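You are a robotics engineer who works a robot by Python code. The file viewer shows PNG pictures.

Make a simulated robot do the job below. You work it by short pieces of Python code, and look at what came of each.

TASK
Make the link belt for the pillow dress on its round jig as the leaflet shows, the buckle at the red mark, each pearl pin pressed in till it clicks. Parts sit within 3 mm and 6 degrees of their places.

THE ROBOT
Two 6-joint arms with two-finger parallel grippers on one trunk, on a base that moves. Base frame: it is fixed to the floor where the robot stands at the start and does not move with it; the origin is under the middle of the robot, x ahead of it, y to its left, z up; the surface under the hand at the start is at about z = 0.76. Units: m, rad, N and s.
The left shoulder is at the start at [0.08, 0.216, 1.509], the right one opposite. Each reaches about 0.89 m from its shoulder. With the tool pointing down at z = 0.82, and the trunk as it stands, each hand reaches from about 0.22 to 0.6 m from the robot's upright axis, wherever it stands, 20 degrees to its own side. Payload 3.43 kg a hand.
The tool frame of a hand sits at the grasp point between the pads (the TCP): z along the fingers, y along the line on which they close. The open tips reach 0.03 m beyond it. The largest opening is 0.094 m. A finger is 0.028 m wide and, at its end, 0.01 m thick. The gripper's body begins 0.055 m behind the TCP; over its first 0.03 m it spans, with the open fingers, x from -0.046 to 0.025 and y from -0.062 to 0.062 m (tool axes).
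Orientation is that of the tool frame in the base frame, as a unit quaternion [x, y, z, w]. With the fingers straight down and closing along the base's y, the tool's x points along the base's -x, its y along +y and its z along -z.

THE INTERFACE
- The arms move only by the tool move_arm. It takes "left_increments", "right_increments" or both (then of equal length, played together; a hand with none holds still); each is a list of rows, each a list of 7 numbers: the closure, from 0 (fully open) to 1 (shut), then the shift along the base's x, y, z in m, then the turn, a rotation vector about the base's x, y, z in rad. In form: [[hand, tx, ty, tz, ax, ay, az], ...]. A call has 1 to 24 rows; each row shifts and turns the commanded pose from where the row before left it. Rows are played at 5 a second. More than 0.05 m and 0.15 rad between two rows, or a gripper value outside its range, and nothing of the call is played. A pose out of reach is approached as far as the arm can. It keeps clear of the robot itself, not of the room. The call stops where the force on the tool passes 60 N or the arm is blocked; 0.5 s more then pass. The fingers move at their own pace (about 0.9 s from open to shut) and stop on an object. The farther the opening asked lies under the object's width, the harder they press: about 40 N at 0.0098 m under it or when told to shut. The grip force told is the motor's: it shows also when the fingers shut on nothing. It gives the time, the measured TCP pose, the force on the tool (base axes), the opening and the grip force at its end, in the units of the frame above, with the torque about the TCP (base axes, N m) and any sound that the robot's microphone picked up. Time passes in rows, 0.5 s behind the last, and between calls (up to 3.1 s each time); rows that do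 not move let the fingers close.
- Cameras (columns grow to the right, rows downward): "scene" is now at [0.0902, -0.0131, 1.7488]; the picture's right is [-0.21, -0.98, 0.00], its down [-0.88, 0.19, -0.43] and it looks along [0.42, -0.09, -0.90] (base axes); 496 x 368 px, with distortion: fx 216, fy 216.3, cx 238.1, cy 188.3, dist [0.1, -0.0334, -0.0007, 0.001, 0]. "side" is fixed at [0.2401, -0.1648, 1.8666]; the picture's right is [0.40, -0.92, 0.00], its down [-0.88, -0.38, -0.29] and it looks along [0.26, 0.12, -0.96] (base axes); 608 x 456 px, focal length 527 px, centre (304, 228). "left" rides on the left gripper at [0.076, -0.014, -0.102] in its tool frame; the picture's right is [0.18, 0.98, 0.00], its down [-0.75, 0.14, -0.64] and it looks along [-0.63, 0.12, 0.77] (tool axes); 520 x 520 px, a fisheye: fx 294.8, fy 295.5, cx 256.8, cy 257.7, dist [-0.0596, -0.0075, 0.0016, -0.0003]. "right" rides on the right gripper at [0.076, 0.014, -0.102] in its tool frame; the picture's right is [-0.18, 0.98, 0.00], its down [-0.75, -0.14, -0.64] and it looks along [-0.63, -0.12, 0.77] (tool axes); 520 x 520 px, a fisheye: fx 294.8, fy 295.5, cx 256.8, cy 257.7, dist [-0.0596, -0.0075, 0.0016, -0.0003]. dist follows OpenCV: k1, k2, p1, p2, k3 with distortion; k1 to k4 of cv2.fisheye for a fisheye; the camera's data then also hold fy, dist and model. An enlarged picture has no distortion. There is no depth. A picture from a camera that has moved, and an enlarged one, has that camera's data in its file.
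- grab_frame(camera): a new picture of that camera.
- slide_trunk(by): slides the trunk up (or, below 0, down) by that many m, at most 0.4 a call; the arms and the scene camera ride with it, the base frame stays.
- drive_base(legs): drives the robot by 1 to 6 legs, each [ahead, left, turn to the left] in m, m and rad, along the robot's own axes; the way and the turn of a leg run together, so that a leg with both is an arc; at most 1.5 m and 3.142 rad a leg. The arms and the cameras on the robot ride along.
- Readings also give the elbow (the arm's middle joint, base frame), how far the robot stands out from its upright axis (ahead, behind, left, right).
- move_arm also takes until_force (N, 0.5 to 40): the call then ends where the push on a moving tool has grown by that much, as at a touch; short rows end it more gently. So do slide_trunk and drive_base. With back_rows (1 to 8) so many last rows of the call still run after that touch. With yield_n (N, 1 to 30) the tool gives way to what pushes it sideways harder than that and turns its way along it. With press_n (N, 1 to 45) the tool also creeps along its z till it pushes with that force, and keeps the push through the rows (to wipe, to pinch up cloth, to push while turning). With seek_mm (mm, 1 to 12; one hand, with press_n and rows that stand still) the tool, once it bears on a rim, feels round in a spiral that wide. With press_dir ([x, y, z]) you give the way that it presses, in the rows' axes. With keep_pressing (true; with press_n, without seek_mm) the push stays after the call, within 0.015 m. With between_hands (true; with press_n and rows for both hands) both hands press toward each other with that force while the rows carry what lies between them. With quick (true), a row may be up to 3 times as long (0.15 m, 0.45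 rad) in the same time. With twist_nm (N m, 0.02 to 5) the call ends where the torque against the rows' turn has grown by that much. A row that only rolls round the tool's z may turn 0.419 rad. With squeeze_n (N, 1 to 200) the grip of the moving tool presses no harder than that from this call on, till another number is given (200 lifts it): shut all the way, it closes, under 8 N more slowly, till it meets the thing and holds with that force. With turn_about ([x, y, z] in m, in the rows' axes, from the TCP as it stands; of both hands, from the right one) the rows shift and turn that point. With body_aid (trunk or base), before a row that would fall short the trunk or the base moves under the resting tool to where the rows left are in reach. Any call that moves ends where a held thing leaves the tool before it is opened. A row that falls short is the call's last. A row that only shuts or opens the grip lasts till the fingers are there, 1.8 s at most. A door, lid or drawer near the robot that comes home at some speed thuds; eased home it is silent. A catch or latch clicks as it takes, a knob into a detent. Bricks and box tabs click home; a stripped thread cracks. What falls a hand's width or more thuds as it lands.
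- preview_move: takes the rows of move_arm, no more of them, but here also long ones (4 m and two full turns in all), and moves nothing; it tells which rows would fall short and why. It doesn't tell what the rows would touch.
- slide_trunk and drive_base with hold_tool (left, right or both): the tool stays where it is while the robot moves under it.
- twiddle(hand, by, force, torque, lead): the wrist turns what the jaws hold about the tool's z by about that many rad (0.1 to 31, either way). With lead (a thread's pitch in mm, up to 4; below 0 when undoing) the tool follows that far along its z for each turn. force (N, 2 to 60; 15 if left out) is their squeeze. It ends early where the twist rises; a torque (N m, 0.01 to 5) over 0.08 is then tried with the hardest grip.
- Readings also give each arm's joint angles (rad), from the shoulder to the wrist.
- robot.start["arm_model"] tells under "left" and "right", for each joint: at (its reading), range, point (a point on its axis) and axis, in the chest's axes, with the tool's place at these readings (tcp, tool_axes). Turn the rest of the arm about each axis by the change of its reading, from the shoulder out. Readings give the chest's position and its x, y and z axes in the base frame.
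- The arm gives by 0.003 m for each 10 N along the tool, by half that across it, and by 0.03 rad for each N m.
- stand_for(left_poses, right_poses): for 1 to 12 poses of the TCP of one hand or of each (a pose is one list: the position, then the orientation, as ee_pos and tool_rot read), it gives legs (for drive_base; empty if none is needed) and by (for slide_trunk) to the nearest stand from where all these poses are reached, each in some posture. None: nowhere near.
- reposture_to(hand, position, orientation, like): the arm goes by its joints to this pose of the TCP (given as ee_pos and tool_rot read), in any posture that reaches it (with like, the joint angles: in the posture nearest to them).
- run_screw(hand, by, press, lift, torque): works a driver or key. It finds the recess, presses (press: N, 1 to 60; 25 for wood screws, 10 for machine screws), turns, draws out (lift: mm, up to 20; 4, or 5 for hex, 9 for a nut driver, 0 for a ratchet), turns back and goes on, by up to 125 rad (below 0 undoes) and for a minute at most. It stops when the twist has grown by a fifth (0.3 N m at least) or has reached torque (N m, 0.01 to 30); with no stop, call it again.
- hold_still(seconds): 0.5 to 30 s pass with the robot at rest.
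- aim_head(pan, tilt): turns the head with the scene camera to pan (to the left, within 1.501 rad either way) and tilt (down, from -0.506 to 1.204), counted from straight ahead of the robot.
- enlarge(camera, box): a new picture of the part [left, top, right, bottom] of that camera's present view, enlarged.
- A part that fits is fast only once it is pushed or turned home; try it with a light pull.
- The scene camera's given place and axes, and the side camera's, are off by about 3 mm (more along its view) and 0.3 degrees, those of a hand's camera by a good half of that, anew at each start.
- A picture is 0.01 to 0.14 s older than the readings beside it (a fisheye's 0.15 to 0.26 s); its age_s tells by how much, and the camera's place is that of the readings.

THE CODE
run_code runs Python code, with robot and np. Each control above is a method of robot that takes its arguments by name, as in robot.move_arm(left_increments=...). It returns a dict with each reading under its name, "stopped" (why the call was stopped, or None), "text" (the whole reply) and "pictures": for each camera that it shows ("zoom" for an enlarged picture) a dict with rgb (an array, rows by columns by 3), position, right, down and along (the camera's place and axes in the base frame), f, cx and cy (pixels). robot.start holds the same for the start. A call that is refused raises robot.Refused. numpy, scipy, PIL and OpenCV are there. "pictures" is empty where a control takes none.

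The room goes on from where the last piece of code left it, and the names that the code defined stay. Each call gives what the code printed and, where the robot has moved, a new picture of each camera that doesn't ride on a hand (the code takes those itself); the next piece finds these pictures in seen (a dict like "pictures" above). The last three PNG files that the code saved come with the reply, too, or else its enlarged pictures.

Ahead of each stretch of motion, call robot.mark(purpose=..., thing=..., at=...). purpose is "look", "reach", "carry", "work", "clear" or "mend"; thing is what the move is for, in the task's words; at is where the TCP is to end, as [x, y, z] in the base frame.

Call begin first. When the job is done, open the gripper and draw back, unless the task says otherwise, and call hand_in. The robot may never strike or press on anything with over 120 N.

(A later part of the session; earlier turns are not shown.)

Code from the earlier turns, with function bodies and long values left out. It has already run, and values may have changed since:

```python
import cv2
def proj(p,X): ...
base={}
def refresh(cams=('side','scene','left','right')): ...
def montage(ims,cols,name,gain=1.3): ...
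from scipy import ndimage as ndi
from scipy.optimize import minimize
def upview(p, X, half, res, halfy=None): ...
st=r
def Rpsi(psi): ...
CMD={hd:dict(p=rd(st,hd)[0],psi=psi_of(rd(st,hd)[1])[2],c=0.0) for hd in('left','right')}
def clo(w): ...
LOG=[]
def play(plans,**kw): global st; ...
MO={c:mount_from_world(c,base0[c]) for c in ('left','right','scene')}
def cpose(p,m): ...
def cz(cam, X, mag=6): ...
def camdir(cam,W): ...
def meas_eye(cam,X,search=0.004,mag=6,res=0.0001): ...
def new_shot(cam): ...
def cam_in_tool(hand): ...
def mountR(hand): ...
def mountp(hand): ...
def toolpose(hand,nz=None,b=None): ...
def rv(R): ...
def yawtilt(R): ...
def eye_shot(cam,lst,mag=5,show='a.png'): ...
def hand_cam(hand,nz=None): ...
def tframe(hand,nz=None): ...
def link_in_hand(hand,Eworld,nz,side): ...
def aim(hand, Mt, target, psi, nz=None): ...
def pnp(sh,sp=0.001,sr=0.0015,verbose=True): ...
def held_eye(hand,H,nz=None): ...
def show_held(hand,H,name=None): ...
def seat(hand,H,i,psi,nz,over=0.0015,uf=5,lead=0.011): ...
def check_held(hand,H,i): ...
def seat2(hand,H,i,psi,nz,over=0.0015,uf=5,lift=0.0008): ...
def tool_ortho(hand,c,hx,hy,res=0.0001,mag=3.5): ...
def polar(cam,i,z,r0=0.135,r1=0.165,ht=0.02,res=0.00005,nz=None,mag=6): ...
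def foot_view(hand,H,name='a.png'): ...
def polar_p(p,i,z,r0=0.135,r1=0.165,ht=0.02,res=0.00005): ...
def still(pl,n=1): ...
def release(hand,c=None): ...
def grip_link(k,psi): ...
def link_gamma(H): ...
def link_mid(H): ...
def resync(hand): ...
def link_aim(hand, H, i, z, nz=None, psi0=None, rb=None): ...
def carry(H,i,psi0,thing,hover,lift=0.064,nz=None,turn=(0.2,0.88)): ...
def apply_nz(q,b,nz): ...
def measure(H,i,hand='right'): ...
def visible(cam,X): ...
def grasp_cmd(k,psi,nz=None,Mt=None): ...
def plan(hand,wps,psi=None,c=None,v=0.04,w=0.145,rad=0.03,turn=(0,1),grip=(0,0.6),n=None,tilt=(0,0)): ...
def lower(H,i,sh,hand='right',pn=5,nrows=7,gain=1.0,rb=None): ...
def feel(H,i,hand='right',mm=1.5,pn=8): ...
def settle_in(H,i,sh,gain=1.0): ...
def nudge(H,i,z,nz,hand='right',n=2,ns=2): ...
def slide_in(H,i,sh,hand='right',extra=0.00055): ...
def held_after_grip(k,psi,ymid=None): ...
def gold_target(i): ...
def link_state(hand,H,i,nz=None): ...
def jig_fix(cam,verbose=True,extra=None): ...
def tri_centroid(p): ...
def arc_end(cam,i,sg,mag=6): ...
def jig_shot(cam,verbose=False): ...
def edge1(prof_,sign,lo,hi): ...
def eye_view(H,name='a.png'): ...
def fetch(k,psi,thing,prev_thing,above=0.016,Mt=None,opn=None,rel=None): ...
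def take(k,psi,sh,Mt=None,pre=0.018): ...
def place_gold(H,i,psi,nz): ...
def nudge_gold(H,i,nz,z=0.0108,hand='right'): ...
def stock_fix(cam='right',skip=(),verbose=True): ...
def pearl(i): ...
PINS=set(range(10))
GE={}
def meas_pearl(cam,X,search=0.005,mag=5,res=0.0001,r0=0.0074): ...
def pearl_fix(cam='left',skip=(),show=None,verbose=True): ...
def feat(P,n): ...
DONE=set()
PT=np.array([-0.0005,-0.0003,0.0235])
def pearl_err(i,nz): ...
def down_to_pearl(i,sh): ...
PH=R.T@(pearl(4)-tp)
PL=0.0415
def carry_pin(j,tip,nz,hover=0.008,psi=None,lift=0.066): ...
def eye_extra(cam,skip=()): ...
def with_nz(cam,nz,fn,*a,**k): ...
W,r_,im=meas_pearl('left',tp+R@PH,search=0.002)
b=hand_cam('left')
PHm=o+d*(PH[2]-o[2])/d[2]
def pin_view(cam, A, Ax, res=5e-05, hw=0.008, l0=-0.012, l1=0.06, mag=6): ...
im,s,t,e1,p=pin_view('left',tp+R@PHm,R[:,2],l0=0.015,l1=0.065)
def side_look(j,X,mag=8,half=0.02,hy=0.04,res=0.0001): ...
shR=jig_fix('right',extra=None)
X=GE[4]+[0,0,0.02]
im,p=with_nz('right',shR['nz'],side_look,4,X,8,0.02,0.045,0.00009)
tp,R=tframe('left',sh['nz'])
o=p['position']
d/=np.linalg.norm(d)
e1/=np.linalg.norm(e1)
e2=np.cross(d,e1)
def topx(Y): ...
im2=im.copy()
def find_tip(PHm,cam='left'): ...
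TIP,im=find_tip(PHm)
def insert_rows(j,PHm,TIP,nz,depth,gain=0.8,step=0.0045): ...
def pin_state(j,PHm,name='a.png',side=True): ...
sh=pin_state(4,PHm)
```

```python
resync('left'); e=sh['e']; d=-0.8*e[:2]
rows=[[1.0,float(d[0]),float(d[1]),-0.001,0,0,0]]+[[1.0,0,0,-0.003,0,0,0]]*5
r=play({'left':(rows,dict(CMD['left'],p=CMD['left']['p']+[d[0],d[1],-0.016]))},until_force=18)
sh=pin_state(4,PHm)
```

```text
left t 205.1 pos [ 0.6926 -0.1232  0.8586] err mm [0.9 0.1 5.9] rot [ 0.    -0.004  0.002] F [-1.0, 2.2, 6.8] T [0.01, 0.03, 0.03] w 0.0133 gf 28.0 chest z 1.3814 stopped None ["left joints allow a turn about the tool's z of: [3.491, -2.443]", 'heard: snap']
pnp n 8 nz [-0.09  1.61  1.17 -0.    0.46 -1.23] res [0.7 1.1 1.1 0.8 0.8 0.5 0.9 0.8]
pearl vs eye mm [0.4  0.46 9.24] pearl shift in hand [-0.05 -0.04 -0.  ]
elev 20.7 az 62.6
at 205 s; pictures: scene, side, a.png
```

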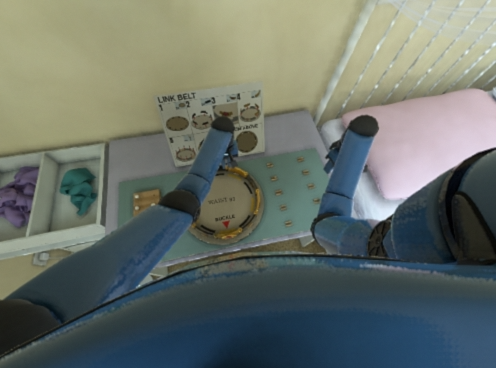

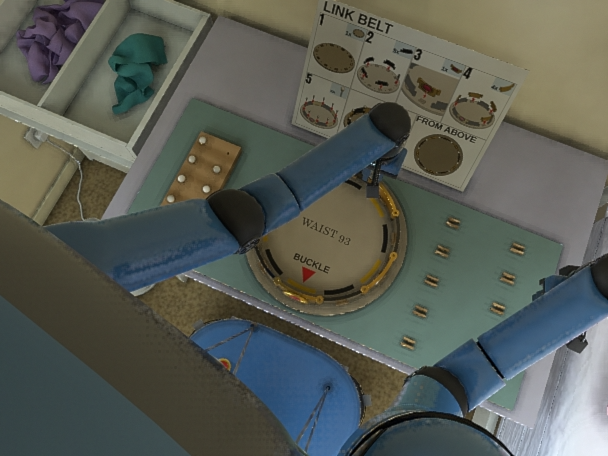

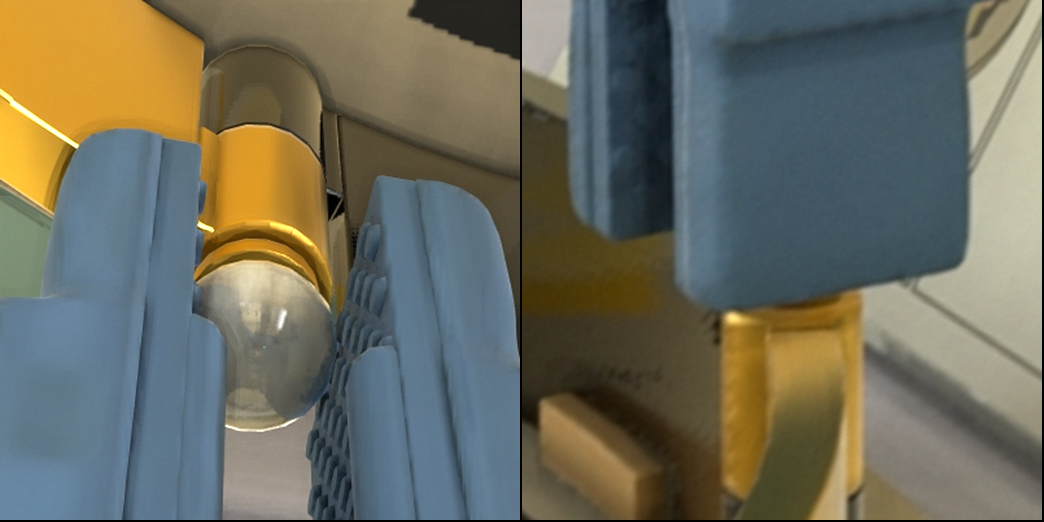

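```python
DONE.add(4); POPEN=clo(0.030); SEAT={4:sh['e']}
def leave_pin(r_last):
    hand='left'; refresh((hand,)); C=CMD[hand]
    robot.mark(purpose='clear',thing='pearl pin',at=(C['p']+[0,0,0.04]).tolist())
    up_=float(np.clip(0.0005*r_last['left_wrist_force'][2],0,0.005))
    play({hand:([[1.0,0,0,up_,0,0,0],[POPEN,0,0,0,0,0,0]],dict(C,p=C['p']+[0,0,up_],c=POPEN))})
def fetch_pin(i,above=0.010):
    hand='left'; refresh((hand,)); tp,R=tframe(hand); C=CMD[hand]; X=pearl(i)
    zerr=np.array(st['left_ee_pos'])[2]-C['p'][2]
    tgt=X-Rpsi(0).apply(PT)+LOFF; p0=C['p']; zt=0.885
    tl=-yawtilt(toolpose(hand)[1])[1]; tl=0.6*tl if np.linalg.norm(tl)>0.005 else 0*tl
    robot.mark(purpose='reach',thing='pearl pin',at=tgt.tolist())
    pl=still(plan(hand,[[p0[0],p0[1],zt+0.003],[tgt[0],tgt[1],zt-0.005],tgt+[0,0,above]],0.0,POPEN,v=0.04,rad=[0.015,0.02],tilt=tl),2)
    t=robot.preview_move(left_increments=pl[0][:24])['text']; print(len(pl[0]),t); assert 'every' in t
    r=play({hand:pl}); assert not r['stopped']; refresh((hand,)); return pearl_fix()
def down_to_pearl(i,sh):
    d=pearl_err(i,sh['nz']); nd=np.linalg.norm(d[:2]); d[:2]*=max(0.6,1-0.0004/max(nd,1e-6))
    print('corr',(d*1000).round(2)); assert np.abs(d[:2]).max()<0.0055
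    C=CMD['left']; pl=still(plan('left',[C['p']+d],None,clo(0.022),n=2,grip=(0,1)),2)
    r=play({'left':pl}); refresh(('left',)); sh=pearl_fix(); print('left to go',(pearl_err(i,sh['nz'])*1000).round(2),'tilt',yawtilt(toolpose('left',sh['nz'])[1])[1].round(4)); return sh
def grip_pin(i,sh):
    d=pearl_err(i,sh['nz']); C=CMD['left']; rows=[[1.0,0,0,0,0,0,0]]; m=np.zeros(3)
    if abs(d[1])>0.0008 or abs(d[2])>0.0012 or abs(d[0])>0.003:
        m=d*[0.6,0.65,0.8]; rows=[[C['c'],*m.tolist(),0,0,0]]+rows
    r=play({'left':(rows,dict(C,p=C['p']+m,c=1.0))},squeeze_n=35); assert r['left_gripper_width']>0.011
    PINS.discard(i); refresh(('left',)); sh2=pearl_fix()
    tp,R=tframe('left',sh2['nz']); PH=R.T@(pearl(i)-tp)
    if len(sh2['obs'])<2:
        tp,R=tframe('left',sh['nz']); PH=R.T@(pearl(i)-tp-m); sh2['nz']=sh['nz']
    PHm=held_pearl(PH); print('pearl in tool',(PHm*1000).round(2)); return PHm,sh2
def held_pearl(PH):
    tp,R=tframe('left'); W,r_,im=meas_pearl('left',tp+R@PH,search=0.003)
    b=hand_cam('left'); o=R.T@(b['position']-tp); d=R.T@(W-b['position']); return o+d*(PH[2]-o[2])/d[2]
def hover_fix(j,PHm):
    sh=jig_fix('left',extra=eye_extra('left')); PHm=held_pearl(PHm)
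    W,rs,im0=with_nz('left',sh['nz'],meas_eye,'left',GE[j],mag=6,search=0.003); print('eye seen',((W-GE[j])*1000).round(2),(rs*1000).round(2))
    if abs(rs[0]-0.0072)<0.0002 and abs(rs[1]-0.0028)<0.0003: GE[j]=W
    TIP,im=find_tip(PHm); montage([im,im0],2,'b.png',1.2)
    tp,R=tframe('left',sh['nz']); print('tip-eye',((tp+R@TIP-GE[j])*1000).round(2),'lean',((R@(TIP-PHm))[:2]*1000).round(2))
    return sh,PHm,TIP
LOFF=np.array([0.0,-0.0003,-0.0005])
leave_pin(LOG[-1])
sh=fetch_pin(9); sh=down_to_pearl(9,sh); PHm,sh=grip_pin(9,sh)
carry_pin(3,PHm+[0,0,PL],sh['nz'],hover=0.009)
sh,PHm,TIP=hover_fix(3,PHm)
```

```text
left t 206.0 pos [ 0.6899 -0.1238  0.858 ] err mm [-1.8 -0.5  1.9] rot [ 0.002 -0.004  0.002] F [-0.3, -0.3, 0.0] T [0.0, -0.01, 0.0] w 0.0303 gf 0.1 chest z 1.3807 stopped None ["left joints allow a turn about the tool's z of: [3.491, -2.443]"]
16 every row is in reach
left t 209.3 pos [0.6283 0.2543 0.8471] err mm [-4.   0.2  2.4] rot [ 0.    -0.004  0.002] F [-0.5, 0.0, 0.2] T [0.01, 0.01, 0.01] w 0.0303 gf 0.1 chest z 1.3807 stopped None ["left joints allow a turn about the tool's z of: [2.793, -3.142]"]
[(3, np.float64(7.43)), (7, np.float64(7.43)), (8, np.float64(7.42)), (9, np.float64(7.44))]
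pnp n 4 nz [-0.22  0.39 -0.06 -0.12  0.28 -0.52] res [0.2 0.1 0.1 0.2]
corr [ 2.02 -1.01 -9.89]
left t 210.2 pos [0.6326 0.2532 0.8376] err mm [-1.7  0.1  2.8] rot [ 0.    -0.004  0.002] F [-0.5, -0.1, -0.3] T [-0.02, 0.01, -0.03] w 0.022 gf 0.0 chest z 1.3807 stopped None ["left joints allow a turn about the tool's z of: [2.793, -3.142]"]
[(3, np.float64(7.43)), (8, np.float64(7.44)), (9, np.float64(7.47))]
pnp n 3 nz [ 0.7   0.01  1.22 -0.06  0.19  0.12] res [0.1 0.1 0.2]
left to go [-1.21 -0.79 -0.27] tilt [ 0.0025 -0.0033]
left t 211.7 pos [0.6323 0.254  0.838 ] err mm [-2.   0.9  3.2] rot [ 0.    -0.002  0.002] F [-0.3, -0.6, -0.6] T [-0.01, -0.05, 0.04] w 0.0132 gf 34.1 chest z 1.3807 stopped None ["left joints allow a turn about the tool's z of: [2.793, -3.142]"]
[(3, np.float64(7.43)), (8, np.float64(7.43))]
pnp n 2 nz [-0.67 -0.26  2.1  -0.14  0.15 -0.44] res [0.5 0.5]
pearl in tool [ 0.55 -0.68 23.65]
21 every row is in reach
left t 216.3 pos [ 0.6372 -0.1985  0.9005] err mm [-2.2 -0.2  2.7] rot [ 0.    -0.002  0.002] F [-0.3, 0.3, -0.7] T [-0.02, -0.01, 0.01] w 0.0132 gf 34.1 chest z 1.3807 stopped None ["left joints allow a turn about the tool's z of: [3.665, -2.269]"]
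pnp n 12 nz [ 0.35  0.24  1.49 -0.61 -0.54 -0.63] res [1.7 1.8 0.1 0.8 1.  0.6 0.5 0.7 1.  0.2 0.9 0.6]
eye seen [0.05 0.32 0.  ] [7.16 2.84]
tip t,s_end -0.15 44.77 offset (tool) mm [ 0.47  0.07 -0.  ] score 5.33
tip-eye [ 0.39 -0.52  9.83] lean [-0.38  0.08]
at 216 s; pictures: scene, side, b.png
```

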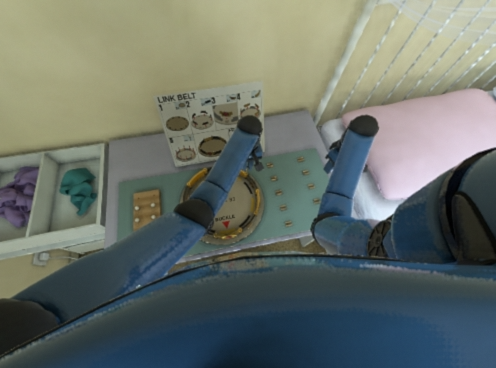

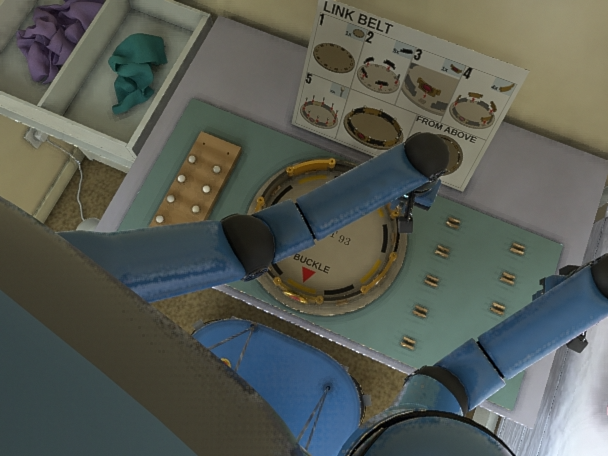

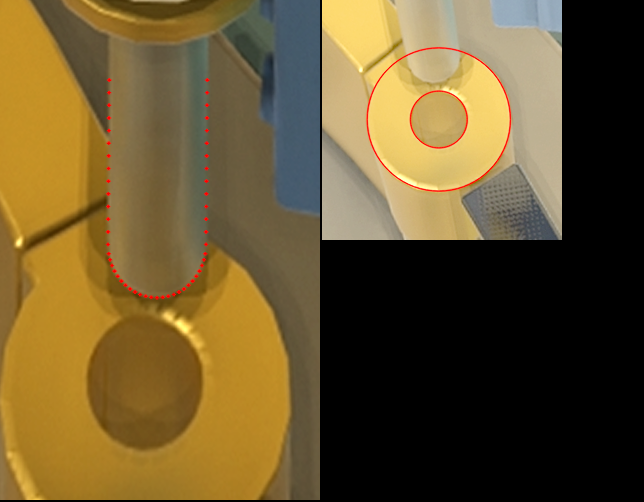

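```python
def insert_rows(j,PHm,TIP,nz,depth,gain=0.65,step=0.0048):
    tp,R=tframe('left',nz); tipw=tp+R@TIP; pw=tp+R@PHm; e=GE[j]-tipw; lean=(tipw-pw)[:2]
    z0=-e[2]; n=int(np.ceil((z0+depth)/step)); Z=np.linspace(0,z0+depth,n+1)
    ne=np.linalg.norm(e[:2]); g=max(gain,1-0.0005/max(ne,1e-6))
    XY=np.outer(np.clip(Z/max(z0-0.004,0.002),0,1),g*e[:2])+np.outer(np.clip((Z-z0-0.003)/0.009,0,1),lean*[0.6,0.3])
    rows=[[1.0,*(XY[k+1]-XY[k]).tolist(),float(Z[k]-Z[k+1]),0,0,0] for k in range(n)]
    return rows+[[1.0,0,0,0,0,0,0]],dict(CMD['left'],p=CMD['left']['p']+[*XY[-1],-Z[-1]])
def zsync(hand,off=0.0015):
    CMD[hand]['p']=CMD[hand]['p'].copy(); CMD[hand]['p'][2]=st[hand+'_ee_pos'][2]-off
def push_home(j,PHm,sh,uf=22):
    e=sh['e']; ne=np.linalg.norm(e[:2]); d=-0.6*e[:2] if ne>0.0005 else np.zeros(2); tot=e[2]-0.0093+0.0055; n=int(np.ceil(tot/0.0042))
    rows=[[1.0,float(d[0])*(k==0),float(d[1])*(k==0),float(-tot/n),0,0,0] for k in range(n)]
    r=play({'left':(rows,dict(CMD['left'],p=CMD['left']['p']+[d[0],d[1],-tot]))},until_force=uf)
    if r['stopped']: zsync('left')
    sh=pin_state(j,PHm); snap='snap' in r['text'] or 'click' in r['text']; print('SNAP' if snap else 'no sound')
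    if snap: DONE.add(j); SEAT[j]=sh['e']
    return sh,snap
def set_pin(j,PHm,TIP,sh):
    robot.mark(purpose='work',thing='pearl pin',at=(GE[j]+[0,0,0.033]).tolist())
    r=play({'left':insert_rows(j,PHm,TIP,sh['nz'],0.015)},until_force=5)
    if r['stopped']: zsync('left')
    sh=pin_state(j,PHm)
    if sh['e'][2]>0.033: print('not in'); return sh,False
    return push_home(j,PHm,sh)
sh,ok=set_pin(3,PHm,TIP,sh)
```

```text
left t 217.9 pos [ 0.6373 -0.1977  0.8775] err mm [-1.6  0.2  4.6] rot [ 0.    -0.004  0.002] F [0.9, 0.4, 1.8] T [-0.02, -0.04, 0.02] w 0.0132 gf 32.8 chest z 1.3808 stopped None ["left joints allow a turn about the tool's z of: [3.665, -2.269]"]
pnp n 10 nz [ 0.04  1.03  1.27 -0.19  0.37  0.34] res [1.4 1.7 0.4 1.  1.  0.9 0.9 0.7 0.8 0.8]
pearl vs eye mm [ 0.71 -0.5  28.7 ] pearl shift in hand [-0.25 -0.05  0.  ]
elev 25.2 az 65.0
left t 219.5 pos [ 0.6391 -0.1978  0.8583] err mm [ 0.6 -0.2 10.3] rot [ 0.    -0.006  0.   ] F [-1.2, 2.1, 13.0] T [0.11, 0.06, 0.01] w 0.0132 gf 34.1 chest z 1.3812 stopped None ["left joints allow a turn about the tool's z of: [3.665, -2.269]", 'heard: snap']
pnp n 10 nz [-0.54 -0.15  2.   -0.28  0.22 -0.79] res [2.2 2.  0.3 0.8 1.1 1.  0.4 0.3 1.  0.2]
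pearl vs eye mm [ 1.   -0.52  7.92] pearl shift in hand [-0.24  0.14  0.  ]
elev 25.2 az 64.6
SNAP
at 219 s; pictures: scene, side, a.png
```

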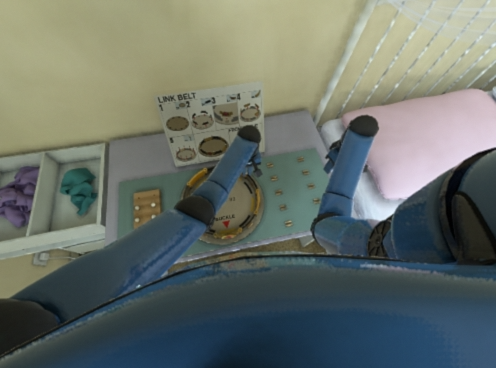

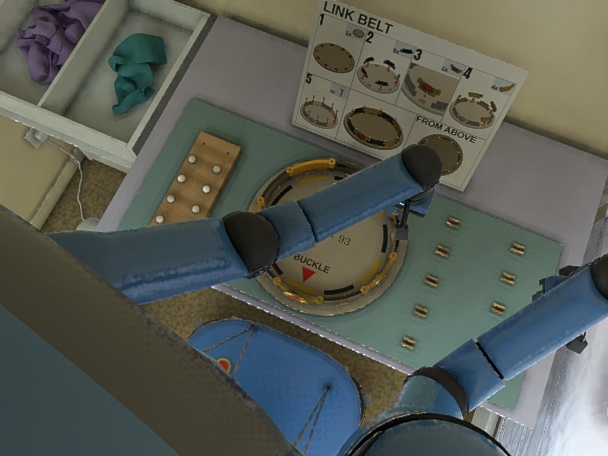

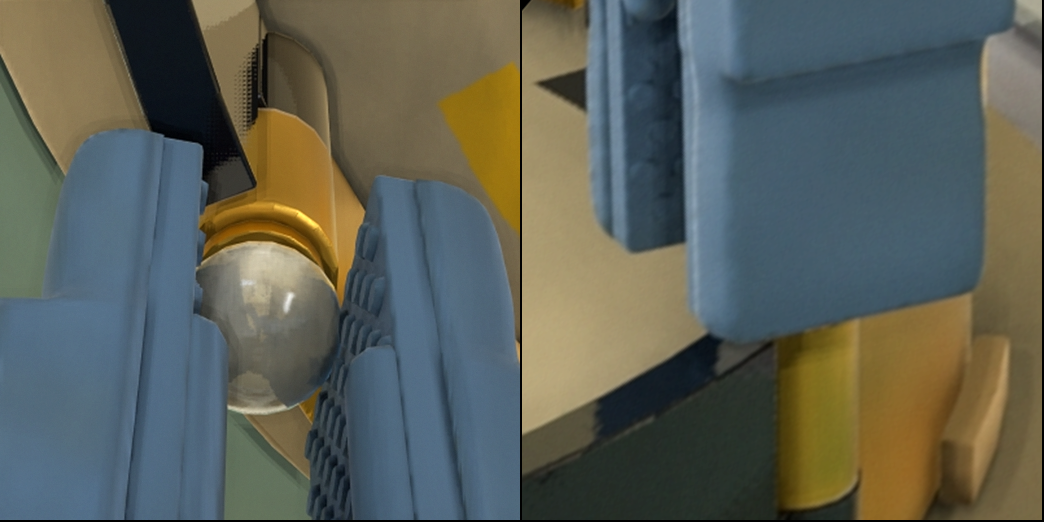

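```python
def leave_pin(r_last):
    hand='left'; refresh((hand,)); C=CMD[hand]
    robot.mark(purpose='clear',thing='pearl pin',at=(C['p']+[0,0,0.04]).tolist())
    up_=float(np.clip(KZ*r_last['left_wrist_force'][2],0,0.008))
    play({hand:([[1.0,0,0,up_,0,0,0],[POPEN,0,0,0,0,0,0]],dict(C,p=C['p']+[0,0,up_],c=POPEN))})
KZ=0.00045
LOFF=np.array([0.002,-0.0007,-0.0015])
def next_pin(i,j):
    leave_pin(LOG[-1])
    sh=fetch_pin(i); sh=down_to_pearl(i,sh); PHm,sh=grip_pin(i,sh)
    carry_pin(j,PHm+[0,0,PL],sh['nz'],hover=0.009)
    return hover_fix(j,PHm)
def safe_to_set(j,PHm,TIP,sh):
    tp,R=tframe('left',sh['nz']); e=tp+R@TIP-GE[j]; l=TIP-PHm
    return len(sh['obs'])>=3 and np.linalg.norm(e[:2])<0.0025 and abs(l[1])<0.0007 and abs(l[0])<0.003 and e[2]>0.004
sh,PHm,TIP=next_pin(3,2)
if safe_to_set(2,PHm,TIP,sh): sh,ok=set_pin(2,PHm,TIP,sh)
```

```text
left t 220.2 pos [ 0.6379 -0.1982  0.8553] err mm [-0.6 -0.6  1.4] rot [ 0.    -0.004  0.002] F [0.1, 0.3, -0.6] T [0.0, 0.03, 0.02] w 0.0302 gf 0.0 chest z 1.3809 stopped None ["left joints allow a turn about the tool's z of: [3.665, -2.269]"]
17 every row is in reach
left t 223.6 pos [0.5837 0.1936 0.8435] err mm [-0.4 -0.3 -0.2] rot [ 0.    -0.004  0.002] F [-0.3, -0.1, -0.6] T [0.0, 0.0, 0.01] w 0.0302 gf 0.0 chest z 1.381 stopped None ["left joints allow a turn about the tool's z of: [2.793, -2.967]"]
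[(2, np.float64(7.42)), (3, np.float64(7.44)), (6, np.float64(7.45)), (7, np.float64(7.44)), ('eye', 6), ('eye', 7)]
pnp n 6 nz [ 0.81  0.39  1.16  0.03 -0.59  1.27] res [0.3 0.3 0.3 0.2 0.2 0.2]
corr [-2.43 -0.24 -5.86]
left t 224.5 pos [0.5818 0.1941 0.839 ] err mm [0.2 0.4 1.2] rot [ 0.    -0.004  0.002] F [-0.3, 0.5, -0.4] T [0.0, -0.01, -0.01] w 0.0221 gf 0.0 chest z 1.381 stopped None ["left joints allow a turn about the tool's z of: [2.793, -2.967]"]
[(2, np.float64(7.43)), (3, np.float64(7.44)), (6, np.float64(7.46)), (7, np.float64(7.44)), (8, np.float64(7.42)), ('eye', 6), ('eye', 7)]
pnp n 7 nz [ 0.06 -0.22  0.59 -0.79  0.76 -1.98] res [0.2 0.4 0.9 0.2 0.2 0.2 0.1]
left to go [-1.82  0.21 -1.8 ] tilt [-0.0016 -0.0027]
left t 225.8 pos [0.5819 0.1931 0.8381] err mm [ 1.4 -0.7  1.8] rot [ 0.    -0.004  0.002] F [-0.2, -0.1, 0.6] T [-0.02, 0.01, -0.03] w 0.0128 gf 40.0 chest z 1.381 stopped None ["left joints allow a turn about the tool's z of: [2.793, -2.967]"]
[(2, np.float64(7.43)), (6, np.float64(7.45)), (7, np.float64(7.45)), (8, np.float64(7.42)), ('eye', 6), ('eye', 7)]
pnp n 6 nz [ 0.46  0.02  1.15 -0.17  0.67  0.04] res [0.1 0.2 0.2 0.1 0.2 0.2]
pearl in tool [ 0.24 -0.63 24.72]
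19 every row is in reach
left t 229.7 pos [ 0.5497 -0.2271  0.9018] err mm [ 0.8 -1.6  2.4] rot [ 0.    -0.004  0.002] F [0.5, -0.8, -0.8] T [0.03, 0.0, 0.02] w 0.0126 gf 40.1 chest z 1.381 stopped None ["left joints allow a turn about the tool's z of: [3.84, -2.094]"]
pnp n 19 nz [ 0.69 -0.23  0.31 -0.7   0.4   1.44] res [0.6 0.6 0.9 0.8 0.5 1.7 1.3 0.5 0.4 0.7 1.2 0.4 0.7 1.3 0.4 0.6 0.8 2.7
 0.2]
eye seen [-0.06 -0.08  0.  ] [7.17 2.85]
tip t,s_end -0.06 45.79 offset (tool) mm [ 0.91 -0.1  -0.  ] score 6.74
tip-eye [ 0.7  -0.82  8.59] lean [-0.75 -0.18]
left t 231.1 pos [ 0.548  -0.2249  0.8795] err mm [-0.   0.1  3.7] rot [ 0.    -0.006  0.002] F [-0.4, -0.2, 2.0] T [0.01, -0.05, -0.04] w 0.0126 gf 40.0 chest z 1.3811 stopped None ["left joints allow a turn about the tool's z of: [3.84, -2.094]"]
pnp n 13 nz [-0.32 -0.46  2.1  -1.93  0.09 -2.19] res [0.5 0.7 0.8 0.6 0.6 2.1 1.2 0.7 0.3 0.7 1.1 0.8 3. ]
pearl vs eye mm [-1.22  0.1  29.15] pearl shift in hand [-0.04  0.04 -0.  ]
left t 232.9 pos [ 0.5494 -0.2247  0.8594] err mm [0.6 0.3 9. ] rot [-0.004 -0.008  0.   ] F [0.7, 0.3, 11.0] T [-0.02, -0.02, -0.02] w 0.0126 gf 39.7 chest z 1.3806 stopped None ["left joints allow a turn about the tool's z of: [3.84, -2.094]", 'heard: snap']
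pnp n 10 nz [-0.64  0.23  0.15 -1.58  0.41 -1.89] res [0.6 1.1 1.1 0.7 0.3 0.7 0.8 0.1 0.8 2.6]
pearl vs eye mm [-0.51  0.6   8.88] pearl shift in hand [-0.01  0.06 -0.  ]
SNAP
at 233 s; pictures: scene, side, b.png, a.png
```

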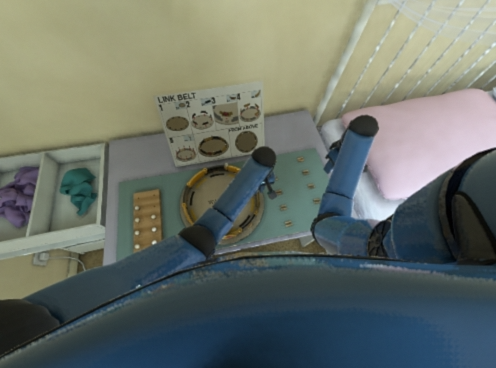

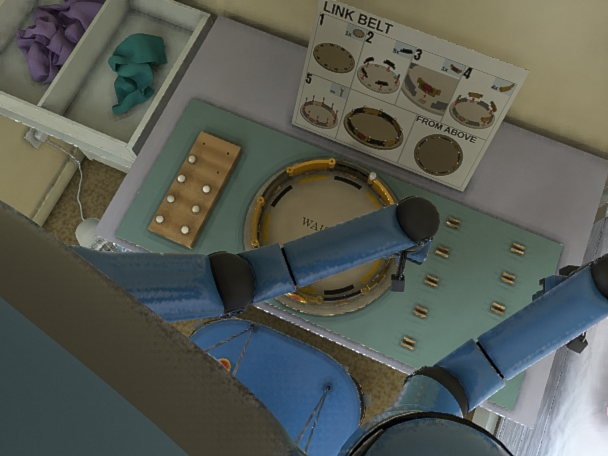

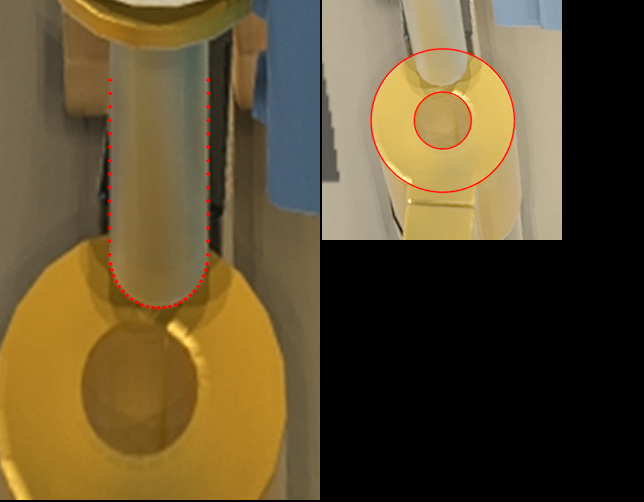

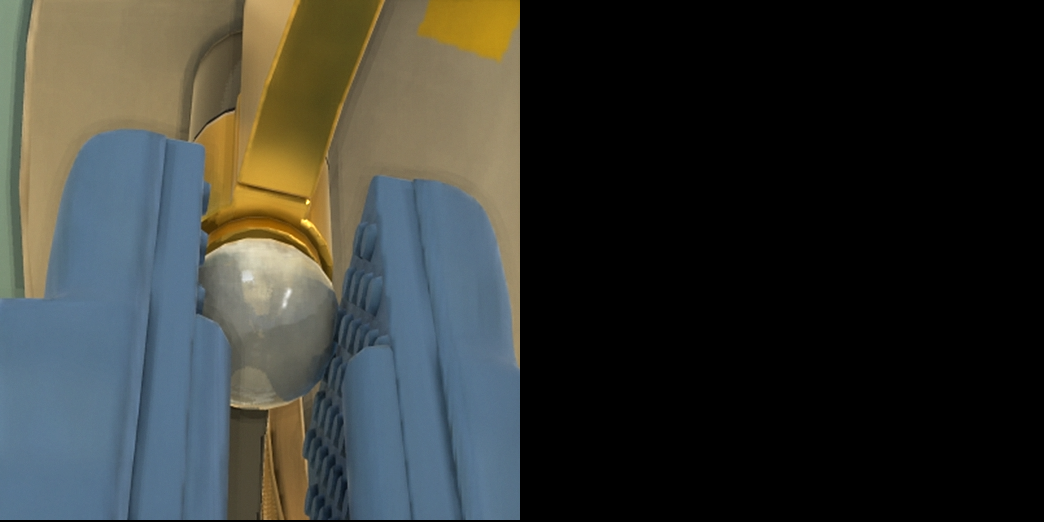

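```python
KZ=0.00055; LOFF=np.array([0.0008,-0.0007,-0.001])
sh,PHm,TIP=next_pin(8,5)
if safe_to_set(5,PHm,TIP,sh): sh,ok=set_pin(5,PHm,TIP,sh)
```

```text
left t 233.8 pos [ 0.5503 -0.2233  0.8591] err mm [1.5 1.7 2.6] rot [-0.004  0.004  0.002] F [-0.5, -0.5, 0.0] T [0.0, 0.02, 0.02] w 0.0295 gf 0.1 chest z 1.3816 stopped None ["left joints allow a turn about the tool's z of: [3.84, -2.094]"]
19 every row is in reach
left t 237.7 pos [0.5835 0.2535 0.8475] err mm [ 0.4 -0.4  3.3] rot [-0.002 -0.002  0.002] F [0.0, 0.7, 0.3] T [0.01, 0.05, 0.03] w 0.0295 gf 0.0 chest z 1.3816 stopped None ["left joints allow a turn about the tool's z of: [2.618, -3.142]"]
[(2, np.float64(7.44)), (7, np.float64(7.43)), (8, np.float64(7.43))]
pnp n 3 nz [-0.53 -0.89  0.2   0.36  0.46 -1.09] res [0.5 0.4 0.5]
corr [ -2.38  -0.25 -10.26]
left t 238.6 pos [0.5814 0.2535 0.837 ] err mm [ 0.7 -0.2  3.1] rot [-0.002 -0.008  0.002] F [0.9, 0.4, 0.2] T [0.01, 0.0, 0.0] w 0.0215 gf 0.1 chest z 1.3816 stopped None ["left joints allow a turn about the tool's z of: [2.618, -3.142]"]
[(2, np.float64(7.43)), (7, np.float64(7.42)), (8, np.float64(7.45))]
pnp n 3 nz [ 0.06  0.1   0.86 -0.08  0.37 -0.5 ] res [0.3 0.3 0.3]
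left to go [-0.27  0.03 -0.71] tilt [-0.0019 -0.0079]
left t 240.3 pos [0.5817 0.2533 0.8368] err mm [ 1.  -0.4  2.9] rot [-0.002 -0.006  0.002] F [-0.2, -1.1, 0.2] T [0.0, -0.01, 0.02] w 0.0128 gf 39.9 chest z 1.3816 stopped None ["left joints allow a turn about the tool's z of: [2.618, -3.142]"]
[(2, np.float64(7.43)), (7, np.float64(7.42))]
pnp n 2 nz [ 0.07  0.34  0.57 -0.15  0.2  -0.27] res [0.3 0.2]
pearl in tool [-0.62 -0.69 24.36]
15 every row is in reach
left t 243.4 pos [ 0.6913 -0.0305  0.9   ] err mm [ 0.5 -0.9  3.1] rot [-0.002 -0.008  0.002] F [0.3, 0.2, 0.1] T [-0.04, -0.01, 0.02] w 0.0127 gf 39.2 chest z 1.3816 stopped None ["left joints allow a turn about the tool's z of: [3.316, -2.618]"]
pnp n 11 nz [ 0.59  0.32  2.43 -0.48  1.91 -1.  ] res [0.5 1.  1.  0.9 1.1 1.1 1.1 0.8 2.  1.  1. ]
eye seen [-0.06 -0.15  0.  ] [7.17 2.84]
tip t,s_end -0.82 44.55 offset (tool) mm [0.49 0.75 0.  ] score 5.66
tip-eye [0.29 0.98 7.25] lean [-0.19  0.73]
at 243 s; pictures: scene, side, b.png
```

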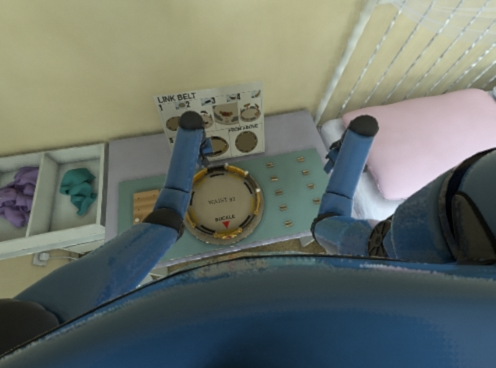

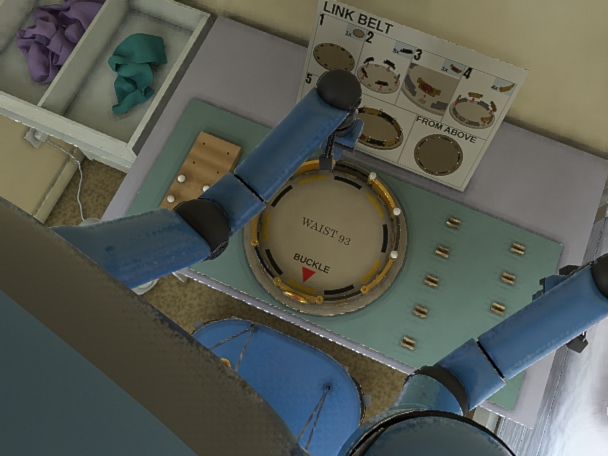

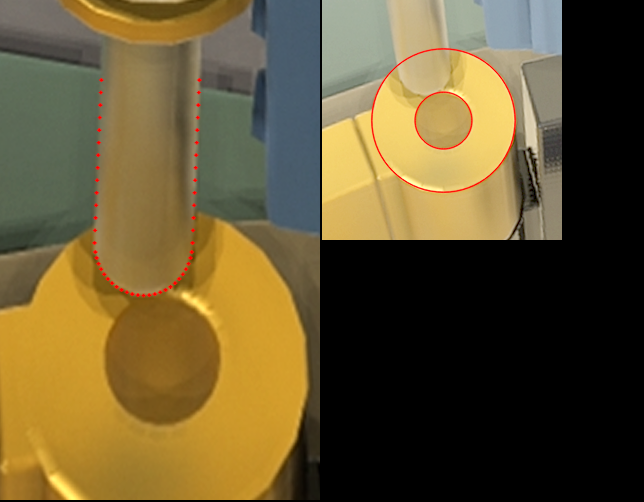

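```python
def insert_rows(j,PHm,TIP,nz,depth,gain=0.65,step=0.0048):
    tp,R=tframe('left',nz); tipw=tp+R@TIP; pw=tp+R@PHm; e=GE[j]-tipw; lean=(tipw-pw)[:2].copy()
    wx=-0.85*lean[1]/PL if abs(lean[1])>0.0004 else 0.0
    e[1]-=wx*TIP[2]; lean[1]+=wx*PL
    z0=-e[2]; n=int(np.ceil((z0+depth)/step)); Z=np.linspace(0,z0+depth,n+1)
    ne=np.linalg.norm(e[:2]); g=max(gain,1-0.0005/max(ne,1e-6))
    XY=np.outer(np.clip(Z/max(z0-0.004,0.002),0,1),g*e[:2])+np.outer(np.clip((Z-z0-0.003)/0.009,0,1),lean*[0.6,0.3])
    rows=[[1.0,*(XY[k+1]-XY[k]).tolist(),float(Z[k]-Z[k+1]),float(wx)*(k==0),0,0] for k in range(n)]
    return rows+[[1.0,0,0,0,0,0,0]],dict(CMD['left'],p=CMD['left']['p']+[*XY[-1],-Z[-1]])
def safe_to_set(j,PHm,TIP,sh):
    tp,R=tframe('left',sh['nz']); e=tp+R@TIP-GE[j]; l=TIP-PHm
    return len(sh['obs'])>=3 and np.linalg.norm(e[:2])<0.003 and abs(l[1])<0.0015 and abs(l[0])<0.003 and e[2]>0.004
sh,ok=set_pin(5,PHm,TIP,sh)
```

```text
left t 244.8 pos [ 0.6905 -0.0293  0.8802] err mm [0.  0.3 5.5] rot [-0.012 -0.006  0.002] F [1.0, -1.2, 2.8] T [-0.05, -0.02, 0.02] w 0.0127 gf 40.0 chest z 1.3817 stopped None ["left joints allow a turn about the tool's z of: [3.316, -2.618]"]
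pnp n 10 nz [-0.1   0.03  0.73  0.77  0.77 -0.02] res [0.8 1.3 1.1 1.1 0.8 1.3 1.  0.7 1.8 1. ]
pearl vs eye mm [-0.29  0.23 28.46] pearl shift in hand [-0.06  0.14  0.  ]
left t 246.3 pos [ 0.6922 -0.0295  0.8583] err mm [1.7 0.1 8.3] rot [-0.01  -0.006  0.002] F [0.4, -0.1, 9.6] T [0.02, 0.05, -0.02] w 0.0127 gf 39.6 chest z 1.3805 stopped None ["left joints allow a turn about the tool's z of: [3.316, -2.618]", 'heard: snap']
pnp n 9 nz [ 0.42  1.63 -0.59  0.94  1.36  0.13] res [0.9 0.8 1.2 1.6 0.9 1.  1.7 0.5 1.3]
pearl vs eye mm [-0.31  0.71  9.43] pearl shift in hand [-0.01  0.11  0.  ]
SNAP
at 246 s; pictures: scene, side, a.png
```

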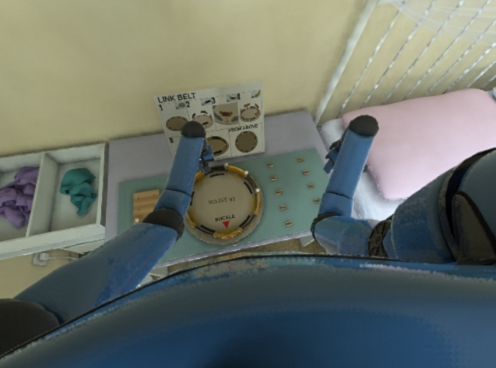

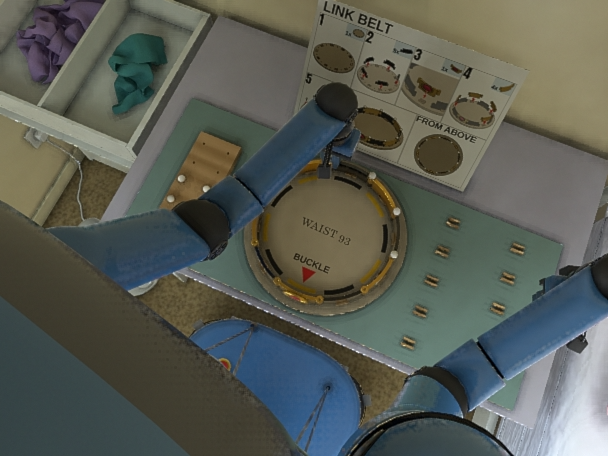

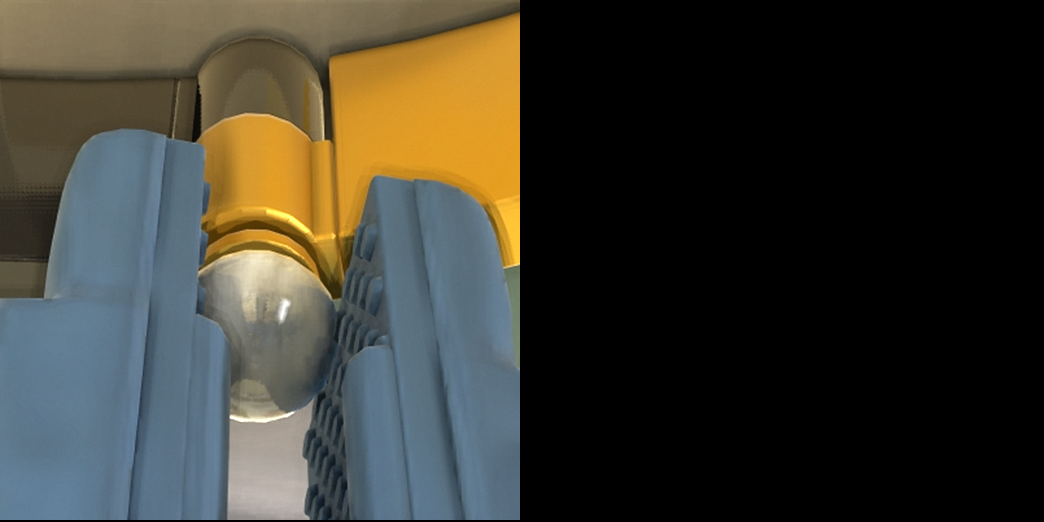

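```python
LOFF=np.array([-0.0005,-0.0007,-0.002])
sh,PHm,TIP=next_pin(2,1)
if safe_to_set(1,PHm,TIP,sh): sh,ok=set_pin(1,PHm,TIP,sh)
```

```text
left t 247.2 pos [ 0.6917 -0.0287  0.8584] err mm [1.2 0.9 3.1] rot [-0.008 -0.006  0.002] F [0.2, 0.6, 0.3] T [0.0, -0.01, 0.03] w 0.0298 gf 0.1 chest z 1.3807 stopped None ["left joints allow a turn about the tool's z of: [3.316, -2.618]"]
13 every row is in reach
left t 249.9 pos [0.5322 0.1946 0.8461] err mm [0.6 0.5 2.9] rot [-0.01  -0.006  0.002] F [0.0, -0.4, -0.2] T [0.0, -0.02, 0.02] w 0.0298 gf 0.1 chest z 1.3807 stopped None ["left joints allow a turn about the tool's z of: [2.793, -2.967]"]
[(1, np.float64(7.42)), (2, np.float64(7.42)), (5, np.float64(7.45)), (6, np.float64(7.45)), (7, np.float64(7.44)), ('eye', 7)]
pnp n 6 nz [-0.65 -0.09  1.32 -0.53 -0.14 -1.  ] res [0.2 0.4 0.5 0.  0.1 0.2]
corr [-2.5  -0.51 -8.65]
left t 250.8 pos [0.5303 0.1933 0.8384] err mm [ 1.2 -0.3  3.9] rot [-0.006  0.002  0.002] F [0.5, -0.6, 0.0] T [0.0, -0.01, 0.0] w 0.0213 gf 0.0 chest z 1.3807 stopped None ["left joints allow a turn about the tool's z of: [2.793, -2.967]"]
[(1, np.float64(7.44)), (2, np.float64(7.45)), (5, np.float64(7.46)), (6, np.float64(7.44)), (7, np.float64(7.43)), ('eye', 7)]
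pnp n 6 nz [ 0.92 -0.18 -0.16 -0.57  0.31  0.52] res [0.5 0.2 0.5 0.1 0.6 0.2]
left to go [-0.07 -0.46 -0.86] tilt [-0.0075  0.003 ]
left t 252.3 pos [0.53   0.1932 0.8386] err mm [ 0.9 -0.4  4.1] rot [-0.008 -0.004  0.002] F [-0.8, 0.1, -0.2] T [-0.01, -0.02, -0.05] w 0.0127 gf 39.8 chest z 1.3807 stopped None ["left joints allow a turn about the tool's z of: [2.793, -2.967]"]
[(1, np.float64(7.43)), (5, np.float64(7.46)), (6, np.float64(7.44)), (7, np.float64(7.44)), ('eye', 7)]
pnp n 5 nz [ 0.07 -0.27  1.08 -0.44 -0.2  -0.67] res [0.4 0.6 0.2 0.2 0.3]
pearl in tool [-0.44 -0.72 24.46]
19 every row is in reach
left t 256.2 pos [ 0.4615 -0.1973  0.8999] err mm [ 2.3 -0.3  2.4] rot [-0.006 -0.002  0.002] F [-0.1, 0.2, 0.2] T [-0.04, 0.01, -0.02] w 0.0126 gf 39.7 chest z 1.3807 stopped None ["left joints allow a turn about the tool's z of: [3.84, -1.92]"]
pnp n 9 nz [ 0.39  0.28  0.67 -0.44 -0.49  0.5 ] res [0.9 0.4 1.1 0.1 0.5 1.1 0.9 0.4 0.5]
eye seen [-0.64 -0.18  0.  ] [7.15 2.84]
tip t,s_end -0.35 43.87 offset (tool) mm [0.09 0.34 0.  ] score 6.3
tip-eye [ 0.47 -0.68  7.94] lean [0.02 0.08]
left t 257.8 pos [ 0.4589 -0.1968  0.8799] err mm [-0.1 -0.3  5.3] rot [-0.006 -0.004  0.002] F [-0.3, 0.5, 2.6] T [0.02, -0.02, -0.01] w 0.0126 gf 39.8 chest z 1.3808 stopped None ["left joints allow a turn about the tool's z of: [3.84, -1.92]"]
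pnp n 7 nz [-0.08  0.35  1.47 -1.66  0.17  0.03] res [1.3 1.  1.1 0.3 0.6 1.2 1. ]
pearl vs eye mm [-0.5  -0.66 28.77] pearl shift in hand [-0.2  -0.07 -0.  ]
left t 259.3 pos [ 0.4586 -0.1967  0.8578] err mm [-0.7 -0.6  8.2] rot [-0.01  -0.008  0.   ] F [1.5, 0.8, 11.5] T [0.07, -0.08, 0.0] w 0.0126 gf 40.1 chest z 1.3811 stopped None ["left joints allow a turn about the tool's z of: [3.84, -1.92]", 'heard: snap']
pnp n 6 nz [-0.21 -0.55  0.89 -0.59  0.34 -0.57] res [1.1 0.7 0.7 0.9 0.9 0.6]
pearl vs eye mm [-0.59 -0.4   8.56] pearl shift in hand [-0.2  -0.05  0.  ]
SNAP
at 259 s; pictures: scene, side, b.png, a.png
```

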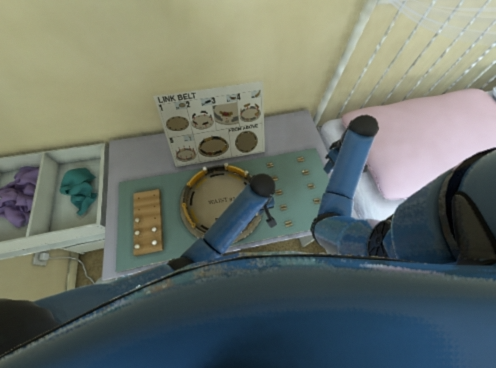

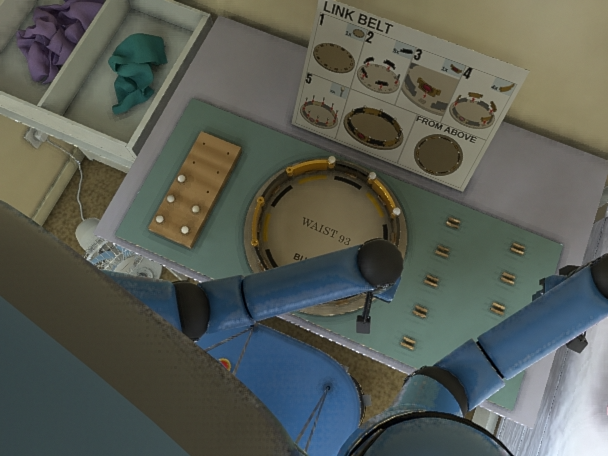

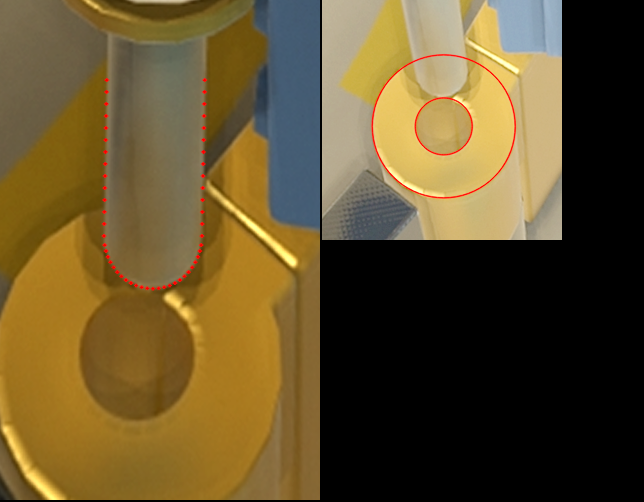

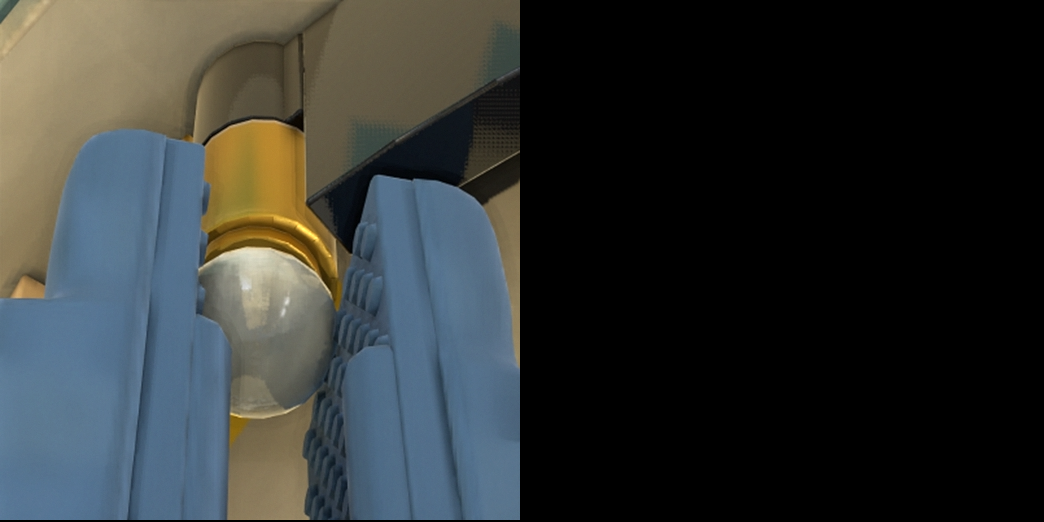

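```python
def fetch_pin(i,above=0.010):
    hand='left'; refresh((hand,)); tp,R=tframe(hand); C=CMD[hand]; X=pearl(i)
    tgt=X-Rpsi(0).apply(PT)+LOFF; p0=C['p']; zt=0.885
    tl=-yawtilt(toolpose(hand)[1])[1]; tl=0.8*tl if np.linalg.norm(tl)>0.005 else 0*tl
    robot.mark(purpose='reach',thing='pearl pin',at=tgt.tolist())
    pl=still(plan(hand,[[p0[0],p0[1],zt+0.003],[tgt[0],tgt[1],zt-0.005],tgt+[0,0,above]],0.0,POPEN,v=0.04,rad=[0.015,0.02],tilt=tl,grip=(0.25,0.65)),2)
    t=robot.preview_move(left_increments=pl[0][:24])['text']; print(len(pl[0]),t); assert 'every' in t
    r=play({hand:pl}); assert not r['stopped']; refresh((hand,)); return pearl_fix()
def leave_pin(r_last):
    hand='left'; refresh((hand,)); C=CMD[hand]; c=clo(0.022)
    robot.mark(purpose='clear',thing='pearl pin',at=(C['p']+[0,0,0.04]).tolist())
    up_=float(np.clip(KZ*r_last['left_wrist_force'][2],0,0.008))
    play({hand:([[1.0,0,0,up_,0,0,0],[c,0,0,0,0,0,0]],dict(C,p=C['p']+[0,0,up_],c=c))})
KZ=0.0005; LOFF=np.array([-0.0018,-0.0007,-0.0025])
sh,PHm,TIP=next_pin(7,6)
if safe_to_set(6,PHm,TIP,sh): sh,ok=set_pin(6,PHm,TIP,sh)
```

```text
left t 260.3 pos [ 0.4582 -0.1974  0.8594] err mm [-1.1 -1.3  4. ] rot [-0.004 -0.002  0.   ] F [0.1, 0.1, -0.2] T [0.02, 0.01, 0.03] w 0.0215 gf 0.0 chest z 1.382 stopped None ["left joints allow a turn about the tool's z of: [3.84, -1.92]"]
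18 every row is in reach
left t 264.3 pos [0.5323 0.252  0.8452] err mm [ 1.8 -2.1  2.5] rot [0.002 0.004 0.   ] F [-0.6, 0.3, -0.1] T [-0.01, -0.02, -0.01] w 0.0303 gf 0.0 chest z 1.382 stopped None ["left joints allow a turn about the tool's z of: [2.618, -3.142]"]
[(1, np.float64(7.43)), (6, np.float64(7.44)), (7, np.float64(7.44))]
pnp n 3 nz [ 0.56 -0.89  1.5  -0.02 -0.02  0.56] res [0.5 0.2 0.2]
corr [-0.84  0.91 -8.11]
left t 265.4 pos [0.5314 0.2546 0.8375] err mm [ 1.8 -0.4  3. ] rot [0.002 0.004 0.   ] F [0.0, 0.1, -0.6] T [-0.01, 0.0, 0.01] w 0.0225 gf 0.1 chest z 1.382 stopped None ["left joints allow a turn about the tool's z of: [2.618, -3.142]"]
[(1, np.float64(7.45)), (6, np.float64(7.43)), (7, np.float64(7.45))]
pnp n 3 nz [-0.84  1.21 -0.3  -0.49 -0.16 -0.1 ] res [0.1 0.4 0.4]
left to go [ 0.29 -0.29 -0.53] tilt [0.0005 0.0049]
left t 266.1 pos [0.5316 0.2545 0.8376] err mm [ 2.  -0.5  3.1] rot [0.002 0.004 0.   ] F [-0.8, 0.0, 0.6] T [0.01, 0.03, 0.03] w 0.0133 gf 24.0 chest z 1.382 stopped None ["left joints allow a turn about the tool's z of: [2.618, -3.142]"]
[(1, np.float64(7.44)), (6, np.float64(7.42))]
pnp n 2 nz [-0.79  1.13 -0.08 -0.23 -0.21 -0.16] res [0.1 0.1]
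pearl in tool [-0.66 -0.74 23.95]
13 every row is in reach
left t 268.9 pos [0.6382 0.0452 0.9009] err mm [ 1.2 -1.4  3.3] rot [0.    0.004 0.   ] F [-0.2, -0.3, 0.1] T [0.04, -0.01, 0.01] w 0.0131 gf 33.3 chest z 1.382 stopped None ["left joints allow a turn about the tool's z of: [3.142, -2.618]"]
pnp n 11 nz [ 0.22  0.96  0.56 -0.38  1.15 -1.71] res [0.6 0.8 0.6 0.9 0.9 0.5 0.8 0.4 1.9 1.4 0.8]
eye seen [-0.2   0.22  0.  ] [7.15 2.85]
tip t,s_end 1.02 44.31 offset (tool) mm [ 0.06 -1.05  0.  ] score 5.31
tip-eye [ 0.3  -0.74  9.9 ] lean [-0.19 -1.01]
left t 270.8 pos [0.6366 0.0464 0.8757] err mm [-0.1  0.2  3. ] rot [ 0.016  0.    -0.002] F [-0.3, -0.5, 1.4] T [-0.06, -0.03, -0.03] w 0.0131 gf 33.3 chest z 1.382 stopped None ["left joints allow a turn about the tool's z of: [3.142, -2.618]"]
pnp n 8 nz [-0.89  0.26  0.96 -0.57  0.1  -0.7 ] res [0.3 0.7 0.6 1.  0.9 0.7 2.1 1.9]
pearl vs eye mm [-0.8   0.79 26.43] pearl shift in hand [0.01 0.02 0.  ]
left t 272.4 pos [0.6379 0.0457 0.8579] err mm [ 0.7 -0.   7.9] rot [ 0.02  -0.004  0.   ] F [-1.0, 1.4, 10.8] T [0.1, 0.03, 0.03] w 0.0131 gf 33.9 chest z 1.3813 stopped None ["left joints allow a turn about the tool's z of: [3.142, -2.618]", 'heard: snap']
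pnp n 8 nz [ 0.74  0.79  0.59 -0.62  1.13 -0.2 ] res [0.7 0.5 0.7 0.5 0.7 0.4 2.4 1.4]
pearl vs eye mm [ 0.81 -0.63  8.35] pearl shift in hand [-0.    0.04  0.  ]
SNAP
at 272 s; pictures: scene, side, b.png, a.png
```

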